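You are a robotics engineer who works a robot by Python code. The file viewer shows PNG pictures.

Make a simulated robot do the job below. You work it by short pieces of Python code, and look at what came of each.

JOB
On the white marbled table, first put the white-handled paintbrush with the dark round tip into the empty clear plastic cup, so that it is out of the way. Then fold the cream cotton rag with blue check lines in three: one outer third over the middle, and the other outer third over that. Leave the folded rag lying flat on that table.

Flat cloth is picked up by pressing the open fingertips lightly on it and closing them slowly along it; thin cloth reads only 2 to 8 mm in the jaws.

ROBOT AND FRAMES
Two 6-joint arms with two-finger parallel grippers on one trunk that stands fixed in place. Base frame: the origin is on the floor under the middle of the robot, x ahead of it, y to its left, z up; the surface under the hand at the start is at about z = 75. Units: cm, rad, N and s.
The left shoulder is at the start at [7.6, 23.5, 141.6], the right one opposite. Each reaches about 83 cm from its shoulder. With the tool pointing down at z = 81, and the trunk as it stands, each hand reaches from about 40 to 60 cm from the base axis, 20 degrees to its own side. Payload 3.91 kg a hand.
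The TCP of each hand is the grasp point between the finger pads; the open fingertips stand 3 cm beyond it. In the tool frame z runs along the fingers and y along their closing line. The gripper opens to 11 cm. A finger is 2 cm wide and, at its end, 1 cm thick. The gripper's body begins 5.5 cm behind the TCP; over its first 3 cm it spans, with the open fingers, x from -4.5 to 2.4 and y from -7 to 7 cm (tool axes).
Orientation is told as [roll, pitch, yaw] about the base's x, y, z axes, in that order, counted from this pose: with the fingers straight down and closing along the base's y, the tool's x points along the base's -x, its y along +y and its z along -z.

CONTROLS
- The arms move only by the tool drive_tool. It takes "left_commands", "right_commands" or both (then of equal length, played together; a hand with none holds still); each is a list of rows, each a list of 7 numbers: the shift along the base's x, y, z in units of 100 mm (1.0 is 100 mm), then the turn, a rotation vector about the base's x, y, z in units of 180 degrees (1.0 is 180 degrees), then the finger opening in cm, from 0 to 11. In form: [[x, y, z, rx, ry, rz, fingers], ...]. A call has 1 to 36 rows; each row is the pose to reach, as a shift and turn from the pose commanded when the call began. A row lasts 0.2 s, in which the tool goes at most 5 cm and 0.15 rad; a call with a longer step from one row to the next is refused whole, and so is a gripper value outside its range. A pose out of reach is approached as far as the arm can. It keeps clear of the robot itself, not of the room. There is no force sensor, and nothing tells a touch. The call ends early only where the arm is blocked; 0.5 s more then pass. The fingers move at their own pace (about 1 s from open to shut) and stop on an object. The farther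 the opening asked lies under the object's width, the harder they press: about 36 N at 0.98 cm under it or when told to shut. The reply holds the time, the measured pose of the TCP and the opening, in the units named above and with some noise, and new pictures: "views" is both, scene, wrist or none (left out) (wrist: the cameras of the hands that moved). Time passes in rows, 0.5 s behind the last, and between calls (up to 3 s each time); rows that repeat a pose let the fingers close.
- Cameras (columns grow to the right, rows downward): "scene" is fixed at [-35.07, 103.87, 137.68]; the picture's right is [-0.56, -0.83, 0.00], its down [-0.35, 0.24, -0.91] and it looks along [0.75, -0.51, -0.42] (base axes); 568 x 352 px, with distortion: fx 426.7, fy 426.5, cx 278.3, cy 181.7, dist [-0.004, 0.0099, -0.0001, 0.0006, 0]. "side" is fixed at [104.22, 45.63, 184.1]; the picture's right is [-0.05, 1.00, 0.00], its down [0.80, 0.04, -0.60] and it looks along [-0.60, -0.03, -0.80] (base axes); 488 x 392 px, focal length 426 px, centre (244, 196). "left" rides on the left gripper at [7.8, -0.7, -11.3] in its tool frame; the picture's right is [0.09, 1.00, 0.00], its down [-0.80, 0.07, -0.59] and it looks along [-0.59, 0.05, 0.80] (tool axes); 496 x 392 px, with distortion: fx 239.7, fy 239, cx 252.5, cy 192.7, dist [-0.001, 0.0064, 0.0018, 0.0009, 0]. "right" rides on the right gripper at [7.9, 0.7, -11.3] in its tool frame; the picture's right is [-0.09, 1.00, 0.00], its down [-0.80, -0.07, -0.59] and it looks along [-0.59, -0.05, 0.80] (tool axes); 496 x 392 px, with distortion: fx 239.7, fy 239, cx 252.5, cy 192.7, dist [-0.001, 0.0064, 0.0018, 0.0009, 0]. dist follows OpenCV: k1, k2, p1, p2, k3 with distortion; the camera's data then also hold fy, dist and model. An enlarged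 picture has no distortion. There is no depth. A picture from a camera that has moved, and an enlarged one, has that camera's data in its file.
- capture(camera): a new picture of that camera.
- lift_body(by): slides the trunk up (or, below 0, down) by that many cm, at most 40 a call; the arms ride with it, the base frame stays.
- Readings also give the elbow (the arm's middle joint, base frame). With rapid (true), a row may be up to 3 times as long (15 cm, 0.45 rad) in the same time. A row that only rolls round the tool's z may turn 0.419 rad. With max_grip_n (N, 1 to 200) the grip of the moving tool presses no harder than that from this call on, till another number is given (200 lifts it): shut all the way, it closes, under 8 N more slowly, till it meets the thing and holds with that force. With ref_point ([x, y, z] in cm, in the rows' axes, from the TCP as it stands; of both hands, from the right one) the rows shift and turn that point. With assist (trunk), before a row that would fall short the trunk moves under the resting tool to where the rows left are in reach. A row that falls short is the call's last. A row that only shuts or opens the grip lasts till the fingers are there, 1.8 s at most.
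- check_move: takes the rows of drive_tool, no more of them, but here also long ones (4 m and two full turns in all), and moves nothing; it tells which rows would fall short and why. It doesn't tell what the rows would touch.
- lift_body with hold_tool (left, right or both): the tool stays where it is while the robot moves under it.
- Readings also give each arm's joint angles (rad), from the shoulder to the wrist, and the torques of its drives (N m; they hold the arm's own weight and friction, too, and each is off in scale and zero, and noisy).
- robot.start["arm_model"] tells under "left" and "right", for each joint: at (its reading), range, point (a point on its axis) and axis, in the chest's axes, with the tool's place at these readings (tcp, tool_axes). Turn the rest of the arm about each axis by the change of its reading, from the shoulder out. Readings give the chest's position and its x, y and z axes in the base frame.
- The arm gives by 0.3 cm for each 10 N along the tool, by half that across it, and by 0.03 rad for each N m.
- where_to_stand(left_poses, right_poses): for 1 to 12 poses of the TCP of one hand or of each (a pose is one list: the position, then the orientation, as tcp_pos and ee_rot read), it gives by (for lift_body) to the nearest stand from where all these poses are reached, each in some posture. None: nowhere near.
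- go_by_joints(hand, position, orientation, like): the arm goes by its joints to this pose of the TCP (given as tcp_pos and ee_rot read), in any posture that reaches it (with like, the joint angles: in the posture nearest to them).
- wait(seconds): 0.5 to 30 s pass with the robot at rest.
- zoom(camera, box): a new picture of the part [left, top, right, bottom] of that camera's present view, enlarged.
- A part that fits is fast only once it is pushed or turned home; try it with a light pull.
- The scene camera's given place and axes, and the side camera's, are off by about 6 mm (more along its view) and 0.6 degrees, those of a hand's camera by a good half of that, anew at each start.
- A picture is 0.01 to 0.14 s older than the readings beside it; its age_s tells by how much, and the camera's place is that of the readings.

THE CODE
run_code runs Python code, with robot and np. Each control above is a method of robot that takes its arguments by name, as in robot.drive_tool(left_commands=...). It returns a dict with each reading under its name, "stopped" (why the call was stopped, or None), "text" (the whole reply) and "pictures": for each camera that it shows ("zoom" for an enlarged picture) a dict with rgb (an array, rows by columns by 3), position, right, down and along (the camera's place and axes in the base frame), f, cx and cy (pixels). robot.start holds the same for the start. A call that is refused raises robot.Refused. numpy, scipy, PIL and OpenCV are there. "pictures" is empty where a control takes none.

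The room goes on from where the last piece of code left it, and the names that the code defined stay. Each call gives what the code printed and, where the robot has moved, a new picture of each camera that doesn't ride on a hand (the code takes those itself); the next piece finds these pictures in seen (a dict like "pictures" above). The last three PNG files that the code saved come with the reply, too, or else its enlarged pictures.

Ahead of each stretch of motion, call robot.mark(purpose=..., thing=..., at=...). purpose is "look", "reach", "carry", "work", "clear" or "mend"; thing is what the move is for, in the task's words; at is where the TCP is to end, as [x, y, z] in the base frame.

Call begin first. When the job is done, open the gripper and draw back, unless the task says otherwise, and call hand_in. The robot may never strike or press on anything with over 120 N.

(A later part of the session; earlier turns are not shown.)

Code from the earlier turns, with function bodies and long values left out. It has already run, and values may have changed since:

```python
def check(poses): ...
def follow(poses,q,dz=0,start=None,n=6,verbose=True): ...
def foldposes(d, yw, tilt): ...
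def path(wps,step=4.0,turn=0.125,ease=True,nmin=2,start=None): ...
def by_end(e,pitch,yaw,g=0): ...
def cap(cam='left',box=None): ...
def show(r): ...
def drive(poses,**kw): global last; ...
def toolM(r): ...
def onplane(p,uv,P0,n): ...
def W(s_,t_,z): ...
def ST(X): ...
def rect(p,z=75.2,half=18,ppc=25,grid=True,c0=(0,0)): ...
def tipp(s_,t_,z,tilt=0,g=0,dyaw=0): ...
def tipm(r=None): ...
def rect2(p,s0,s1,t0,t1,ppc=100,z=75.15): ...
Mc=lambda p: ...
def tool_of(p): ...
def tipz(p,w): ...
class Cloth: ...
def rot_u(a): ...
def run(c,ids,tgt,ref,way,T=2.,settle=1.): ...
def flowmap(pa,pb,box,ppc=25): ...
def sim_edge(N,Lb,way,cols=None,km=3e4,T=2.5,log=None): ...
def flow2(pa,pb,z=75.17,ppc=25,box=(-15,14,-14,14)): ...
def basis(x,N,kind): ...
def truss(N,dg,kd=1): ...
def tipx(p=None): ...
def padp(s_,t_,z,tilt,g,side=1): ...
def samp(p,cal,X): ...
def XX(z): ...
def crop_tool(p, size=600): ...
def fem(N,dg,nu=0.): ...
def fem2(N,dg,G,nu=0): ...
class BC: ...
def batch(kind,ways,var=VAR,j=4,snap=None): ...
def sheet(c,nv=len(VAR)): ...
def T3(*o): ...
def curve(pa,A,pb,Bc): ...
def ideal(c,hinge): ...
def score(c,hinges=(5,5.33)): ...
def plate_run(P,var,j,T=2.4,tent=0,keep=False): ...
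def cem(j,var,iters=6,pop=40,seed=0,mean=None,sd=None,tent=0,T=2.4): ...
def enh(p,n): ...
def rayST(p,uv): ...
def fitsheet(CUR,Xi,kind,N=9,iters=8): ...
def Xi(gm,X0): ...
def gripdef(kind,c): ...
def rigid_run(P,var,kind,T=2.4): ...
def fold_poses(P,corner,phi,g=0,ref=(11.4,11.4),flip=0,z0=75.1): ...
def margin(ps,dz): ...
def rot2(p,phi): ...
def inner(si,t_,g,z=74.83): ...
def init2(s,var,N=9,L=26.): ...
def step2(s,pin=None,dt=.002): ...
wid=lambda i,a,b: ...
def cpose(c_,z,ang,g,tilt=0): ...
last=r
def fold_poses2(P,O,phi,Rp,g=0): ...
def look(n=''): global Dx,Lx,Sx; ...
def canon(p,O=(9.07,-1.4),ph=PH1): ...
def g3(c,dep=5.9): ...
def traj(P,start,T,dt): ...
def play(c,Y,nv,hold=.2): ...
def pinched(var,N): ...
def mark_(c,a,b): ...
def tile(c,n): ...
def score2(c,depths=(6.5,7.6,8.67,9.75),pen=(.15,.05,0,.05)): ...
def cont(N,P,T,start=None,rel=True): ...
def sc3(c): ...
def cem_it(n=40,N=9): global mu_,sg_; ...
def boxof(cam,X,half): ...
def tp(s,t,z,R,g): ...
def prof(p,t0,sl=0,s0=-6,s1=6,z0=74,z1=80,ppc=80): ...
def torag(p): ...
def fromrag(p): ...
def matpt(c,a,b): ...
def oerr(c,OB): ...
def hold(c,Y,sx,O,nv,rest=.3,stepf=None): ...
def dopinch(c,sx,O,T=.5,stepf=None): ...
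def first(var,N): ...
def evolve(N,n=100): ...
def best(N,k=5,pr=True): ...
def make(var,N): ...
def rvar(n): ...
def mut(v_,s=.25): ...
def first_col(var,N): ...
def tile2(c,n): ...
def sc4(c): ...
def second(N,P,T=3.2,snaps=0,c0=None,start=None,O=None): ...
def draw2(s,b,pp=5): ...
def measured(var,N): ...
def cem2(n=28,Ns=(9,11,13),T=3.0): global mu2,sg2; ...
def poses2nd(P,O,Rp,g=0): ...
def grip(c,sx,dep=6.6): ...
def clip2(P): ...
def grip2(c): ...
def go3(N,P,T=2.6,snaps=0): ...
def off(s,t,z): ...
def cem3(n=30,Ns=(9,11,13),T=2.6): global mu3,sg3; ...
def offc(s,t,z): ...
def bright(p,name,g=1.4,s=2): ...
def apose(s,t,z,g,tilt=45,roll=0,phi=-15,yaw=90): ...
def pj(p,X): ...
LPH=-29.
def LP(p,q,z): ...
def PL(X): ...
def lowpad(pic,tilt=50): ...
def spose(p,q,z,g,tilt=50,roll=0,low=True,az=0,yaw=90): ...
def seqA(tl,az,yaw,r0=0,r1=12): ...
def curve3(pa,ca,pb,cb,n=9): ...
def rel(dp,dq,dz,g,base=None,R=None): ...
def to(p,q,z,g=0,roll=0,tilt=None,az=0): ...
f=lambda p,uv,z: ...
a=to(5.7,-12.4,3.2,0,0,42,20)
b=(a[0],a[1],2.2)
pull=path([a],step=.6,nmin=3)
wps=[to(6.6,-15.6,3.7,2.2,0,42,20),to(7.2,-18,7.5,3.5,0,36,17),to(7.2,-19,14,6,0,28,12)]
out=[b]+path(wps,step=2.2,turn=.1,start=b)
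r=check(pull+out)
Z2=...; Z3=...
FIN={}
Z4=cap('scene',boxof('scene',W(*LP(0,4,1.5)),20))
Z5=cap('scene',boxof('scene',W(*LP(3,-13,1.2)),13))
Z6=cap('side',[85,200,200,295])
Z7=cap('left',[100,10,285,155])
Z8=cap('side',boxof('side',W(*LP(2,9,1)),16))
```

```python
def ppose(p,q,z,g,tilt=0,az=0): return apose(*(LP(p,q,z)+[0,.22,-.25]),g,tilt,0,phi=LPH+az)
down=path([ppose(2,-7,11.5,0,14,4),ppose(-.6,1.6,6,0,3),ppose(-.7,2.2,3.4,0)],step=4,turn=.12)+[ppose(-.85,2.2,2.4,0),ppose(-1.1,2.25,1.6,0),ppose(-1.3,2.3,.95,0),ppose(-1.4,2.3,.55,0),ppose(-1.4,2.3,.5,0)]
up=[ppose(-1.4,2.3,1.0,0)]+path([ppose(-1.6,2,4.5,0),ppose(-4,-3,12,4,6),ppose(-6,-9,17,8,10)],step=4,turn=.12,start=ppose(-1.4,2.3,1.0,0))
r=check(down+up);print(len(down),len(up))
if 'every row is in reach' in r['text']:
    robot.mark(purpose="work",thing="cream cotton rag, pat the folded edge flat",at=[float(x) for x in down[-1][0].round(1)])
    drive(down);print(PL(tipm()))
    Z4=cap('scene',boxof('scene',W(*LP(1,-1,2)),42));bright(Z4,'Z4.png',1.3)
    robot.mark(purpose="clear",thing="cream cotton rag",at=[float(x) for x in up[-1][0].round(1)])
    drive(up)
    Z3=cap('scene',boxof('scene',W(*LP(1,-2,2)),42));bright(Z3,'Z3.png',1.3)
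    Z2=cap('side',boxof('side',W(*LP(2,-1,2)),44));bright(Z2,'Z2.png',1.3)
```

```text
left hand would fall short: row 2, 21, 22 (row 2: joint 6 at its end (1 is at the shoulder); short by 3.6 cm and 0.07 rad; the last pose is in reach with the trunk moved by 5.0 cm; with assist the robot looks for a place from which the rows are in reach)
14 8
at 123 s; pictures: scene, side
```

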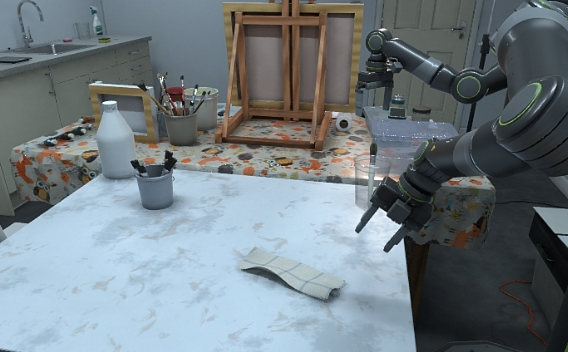

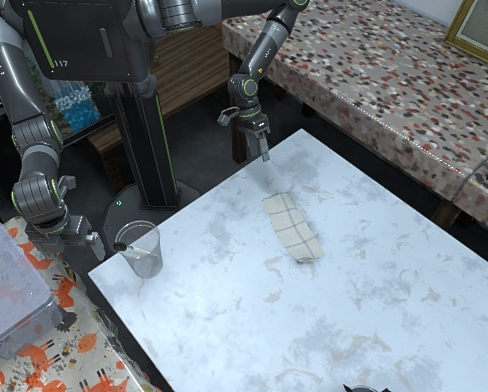

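```python
for az in (-18,-30,-45):
    down=path([ppose(2.5,-8,11,0,19,az*.6),ppose(-.6,1.6,6,0,6,az*.95),ppose(-.7,2.2,3.4,0,3,az)],step=4,turn=.13)+[ppose(p_,q_,z_,0,3,az) for p_,q_,z_ in ((-.85,2.2,2.4),(-1.1,2.25,1.6),(-1.3,2.3,.95),(-1.4,2.3,.55),(-1.4,2.3,.5))]
    s_=ppose(-1.4,2.3,1.0,0,3,az)
    up=[s_]+path([ppose(-1.6,2,4.5,0,3,az),ppose(-4,-1.5,12,4,7,az-4),ppose(-6,-5,17,8,12,az-8)],step=4,turn=.12,start=s_)
    r=check(down+up);print(az,len(down),len(up))
    if 'every row is in reach' in r['text']:
        robot.mark(purpose="work",thing="cream cotton rag, pat the folded edge flat",at=[float(x) for x in down[-1][0].round(1)])
        drive(down);print(PL(tipm()))
        Z4=cap('scene',boxof('scene',W(*LP(1,-1,2)),42));bright(Z4,'Z4.png',1.3)
        robot.mark(purpose="clear",thing="cream cotton rag",at=[float(x) for x in up[-1][0].round(1)])
        drive(up)
        Z3=cap('scene',boxof('scene',W(*LP(1,-2,2)),42));bright(Z3,'Z3.png',1.3)
        Z2=cap('side',boxof('side',W(*LP(2,-1,2)),44));bright(Z2,'Z2.png',1.3);break
```

```text
left hand would fall short: row 21 (row 21: the arm can't take that pose from this posture; short by 1.6 cm and 0.035 rad; the last pose is in reach with the trunk moved by 5.0 cm; with assist the robot looks for a place from which the rows are in reach)
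-18 14 7
left hand would fall short: row 22 (row 22: the arm can't take that pose from this posture; short by 1.4 cm and 0.035 rad; the last pose is in reach with the trunk moved by 5.0 cm; with assist the robot looks for a place from which the rows are in reach)
-30 15 7
left hand would fall short: row 23 (row 23: the arm can't take that pose from this posture; short by 1.0 cm and 0.017 rad; the last pose is in reach with the trunk moved by 5.0 cm; with assist the robot looks for a place from which the rows are in reach)
-45 16 7
at 123 s; pictures: scene, side
```

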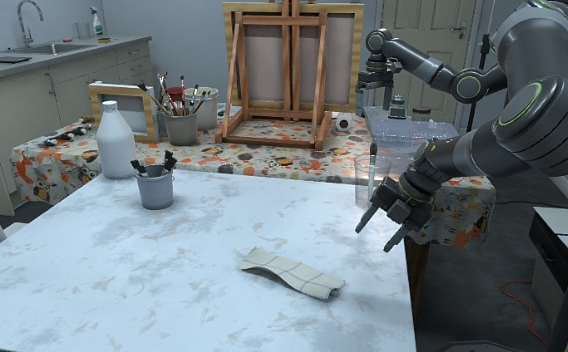

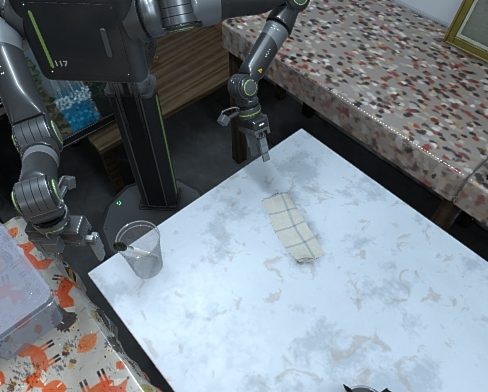

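```python
az=-18
down=path([ppose(2.5,-8,11,0,19,az*.6),ppose(-.6,1.6,6,0,6,az*.95),ppose(-.7,2.2,3.4,0,3,az)],step=4,turn=.13)+[ppose(p_,q_,z_,0,3,az) for p_,q_,z_ in ((-.85,2.2,2.4),(-1.1,2.25,1.6),(-1.3,2.3,.95),(-1.4,2.3,.55),(-1.4,2.3,.5))]
s_=ppose(-1.4,2.3,1.0,0,3,az)
for zf,tf in ((15,22),(13.5,22),(12,20)):
    up=[s_]+path([ppose(-1.6,2,4.5,0,4,az),ppose(-3.5,-1,10.5,4,13,az),ppose(-6,-4,zf,8,tf,az)],step=4,turn=.12,start=s_)
    r=check(down+up);print(zf,len(down),len(up))
    if 'every row is in reach' in r['text']:
        robot.mark(purpose="work",thing="cream cotton rag, pat the folded edge flat",at=[float(x) for x in down[-1][0].round(1)])
        drive(down);print(PL(tipm()))
        Z4=cap('scene',boxof('scene',W(*LP(1,-1,2)),42));bright(Z4,'Z4.png',1.3)
        robot.mark(purpose="clear",thing="cream cotton rag",at=[float(x) for x in up[-1][0].round(1)])
        drive(up)
        Z3=cap('scene',boxof('scene',W(*LP(1,-2,2)),42));bright(Z3,'Z3.png',1.3)
        Z2=cap('side',boxof('side',W(*LP(2,-1,2)),44));bright(Z2,'Z2.png',1.3);break
```

```text
left hand would fall short: row 21 (row 21: the arm can't take that pose from this posture; short by 0.5 cm and 0.017 rad; another posture of the arm reaches the last pose; with assist the robot looks for a place from which the rows are in reach)
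15 14 7
every row is in reach
13.5 14 7
stopped None t 126.1 tcp [34.34, 61.61, 78.66] rot [-3.  -0.1 94.1] w 0.0 
 cmd [34.45 61.73 78.45] [-3.  -0.  94.4] q [-0.087, 0.911, 0.0, 1.216, 0.976, -1.222, 1.328] tq [7.28, 15.52, -1.09, 4.06, 0.0, 0.04, -0.04] chest [0.38, 0.4, 129.06]
[-1.45  2.34  0.46]
stopped None t 128.7 tcp [25.7, 63.24, 91.45] rot [-21.8   0.1  94.4] w 7.97 
 cmd [25.91 63.51 91.23] [-22.   -0.   94.4] q [-0.986, 1.625, 0.0, 1.696, 1.735, -0.229, 1.412] tq [0.73, 10.45, -0.94, 0.75, -0.02, 0.39, 0.03] chest [0.33, 0.43, 129.06]
at 129 s; pictures: scene, side, Z4.png, Z3.png, Z2.png
```

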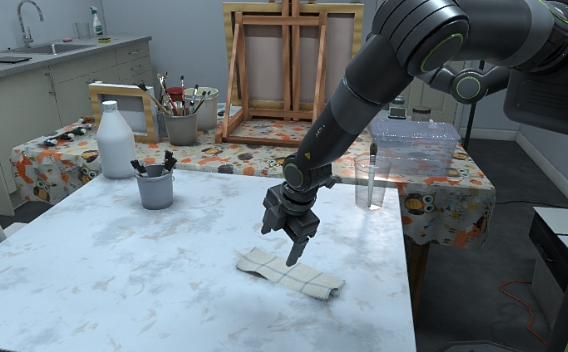

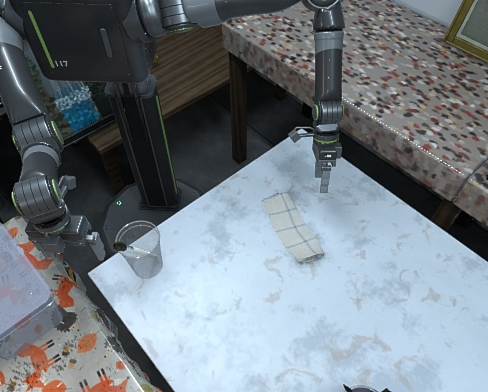

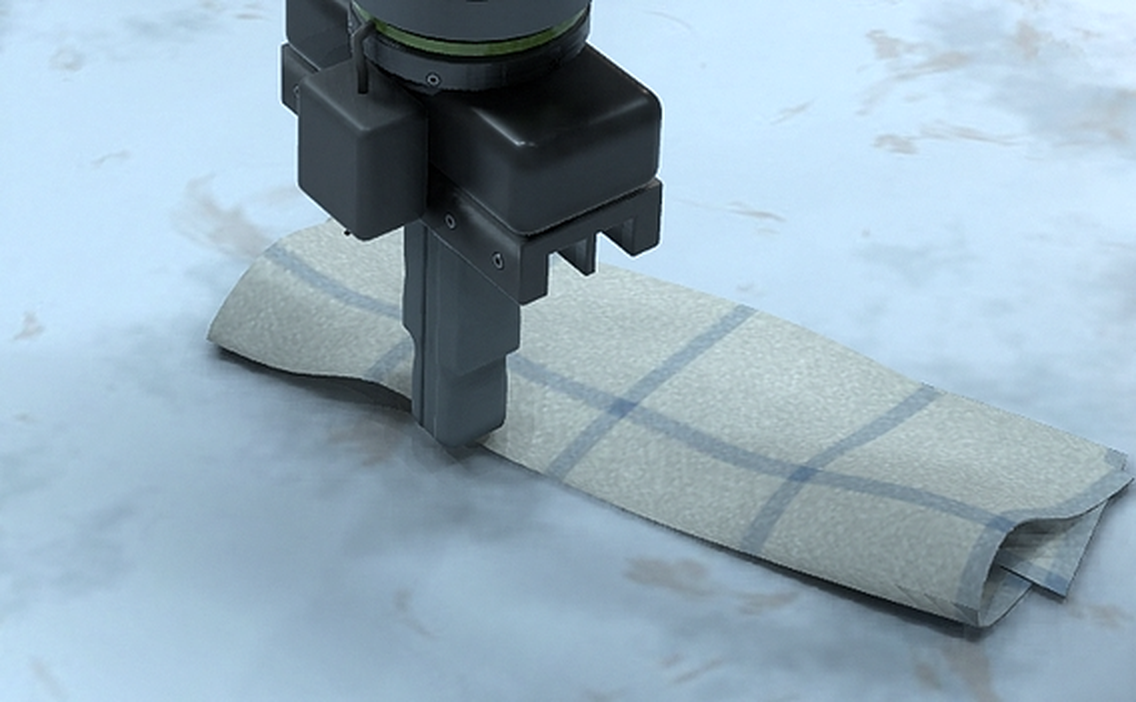

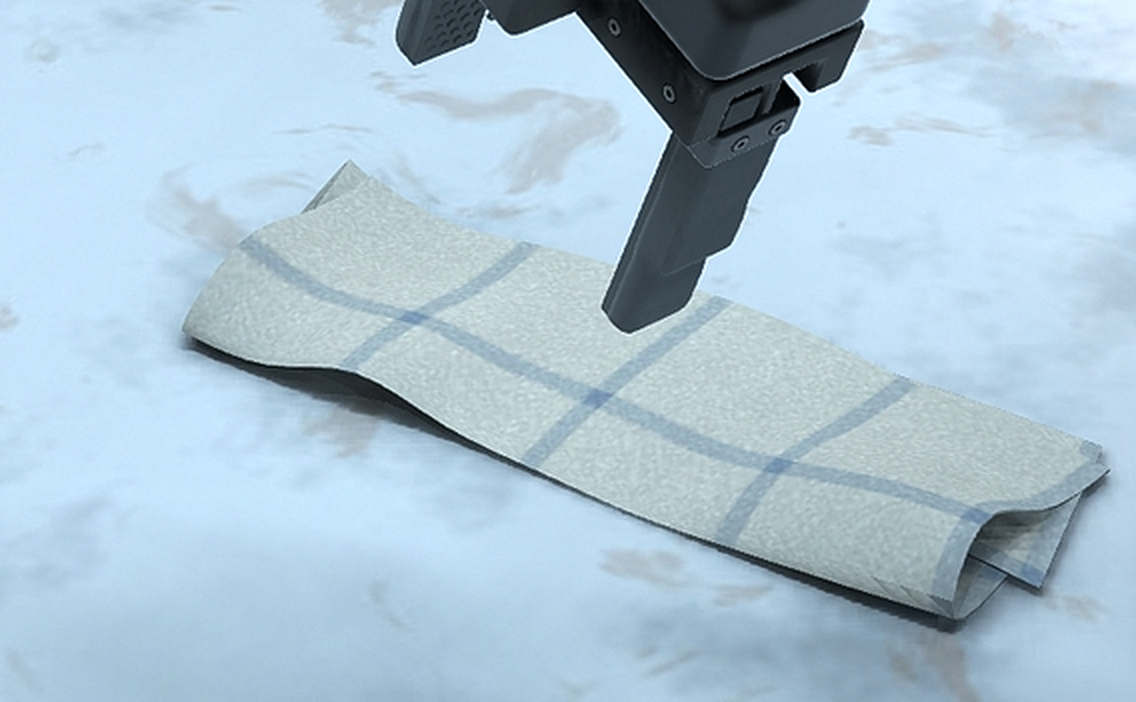

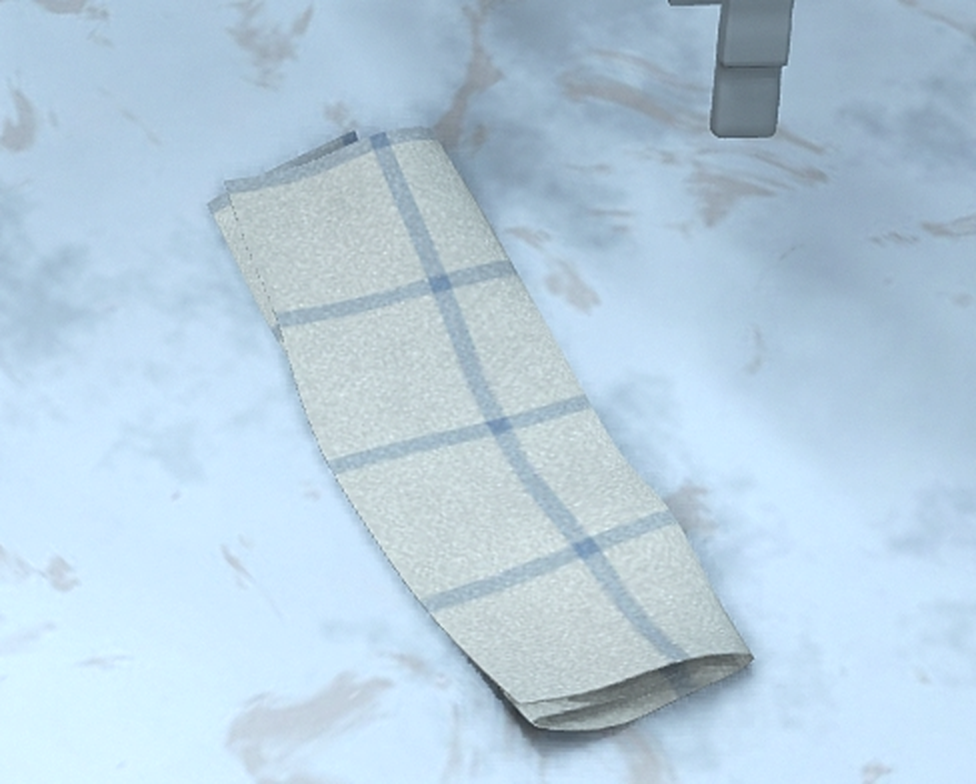

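```python
for k,o in {'B':((Z2,(522,703)),(Z3,(368,177))),'hem b3':((Z2,(430,604)),(Z3,(528,244))),'hem b2':((Z2,(333,467)),(Z3,(720,299))),'hem b1':((Z2,(278,320)),(Z3,(908,379))),'A':((Z2,(226,180)),(Z3,(1110,470))),
 'x(.2375,1)':((Z2,(677,660)),(Z3,(247,242))),'x(.2375,b3)':((Z2,(586,547)),(Z3,(411,318))),'x(.2375,b2)':((Z2,(500,426)),(Z3,(597,398))),'x(.2375,b1)':((Z2,(438,284)),(Z3,(776,466))),'x(.2375,0)':((Z2,(379,139)),(Z3,(978,517))),
 'fold2 far':((Z2,(753,656)),(Z3,(182,329))),'fold2 b3':((Z2,(676,517)),(Z3,(348,368))),'fold2 b2':((Z2,(589,402)),(Z3,(530,471))),'fold2 b1':((Z2,(513,268)),(Z3,(727,542))),'fold1 far':((Z2,(534,727)),(Z3,(349,160)))}.items():
    X,e=T3(*o);print(k,PL(X),e)
Z5=cap('side',boxof('side',W(*LP(2,9,1)),16));bright(Z5,'Z5.png',1.3)
Z6=cap('scene',[335,130,415,215]);bright(Z6,'Z6.png',1.1)
print(last['left_gripper_width'],last['right_gripper_width'],PL(tipm()))
```

```text
B [ 6.02 10.16  1.3 ] [0.04, 0.04]
hem b3 [7.15 5.04 0.19] [0.01, 0.01]
hem b2 [ 8.19 -1.24  0.12] [0.04, 0.04]
hem b1 [ 7.78 -7.74  0.22] [0.01, 0.01]
A [  7.31 -14.33   0.23] [0.03, 0.03]
x(.2375,1) [ 0.63 10.6   1.81] [0.02, 0.02]
x(.2375,b3) [1.36 5.13 0.91] [0.04, 0.04]
x(.2375,b2) [ 1.99 -0.86  0.22] [0.02, 0.02]
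x(.2375,b1) [ 1.79 -6.96  0.69] [0.05, 0.05]
x(.2375,0) [  1.73 -13.12   1.81] [0.01, 0.01]
fold2 far [-2.38 10.69  0.46] [0.02, 0.02]
fold2 b3 [-1.92  5.07  1.15] [0.07, 0.07]
fold2 b2 [-1.51 -0.93 -0.05] [0.04, 0.04]
fold2 b1 [-1.21 -7.13  0.17] [0.05, 0.05]
fold1 far [ 6.13 11.13  1.47] [0.08, 0.08]
7.97 11.02 [-5.94 -4.12 13.46]
at 129 s; pictures: Z5.png, Z6.png
```

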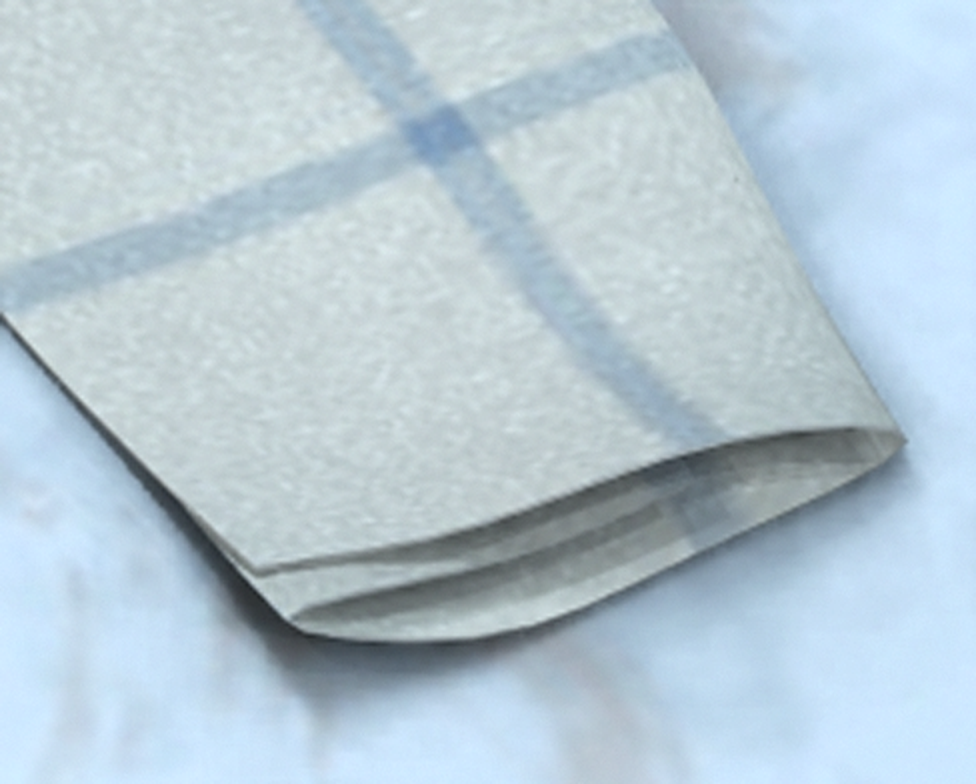

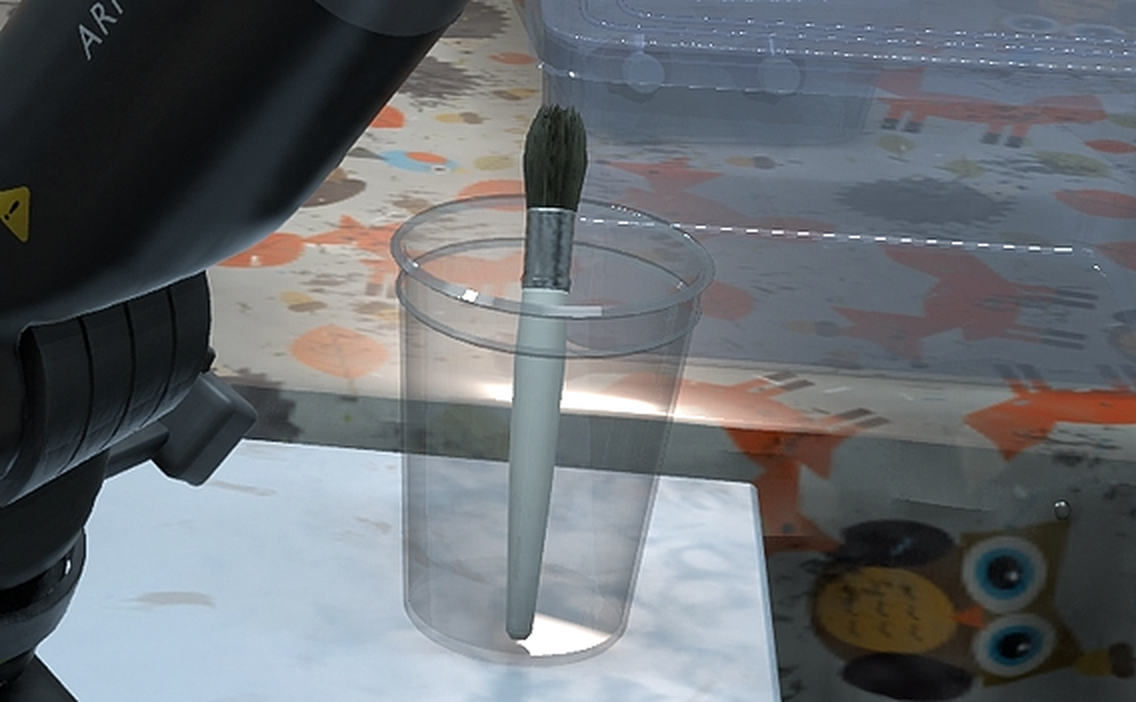

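Request:
hand_in()

```text
Handed in.
```

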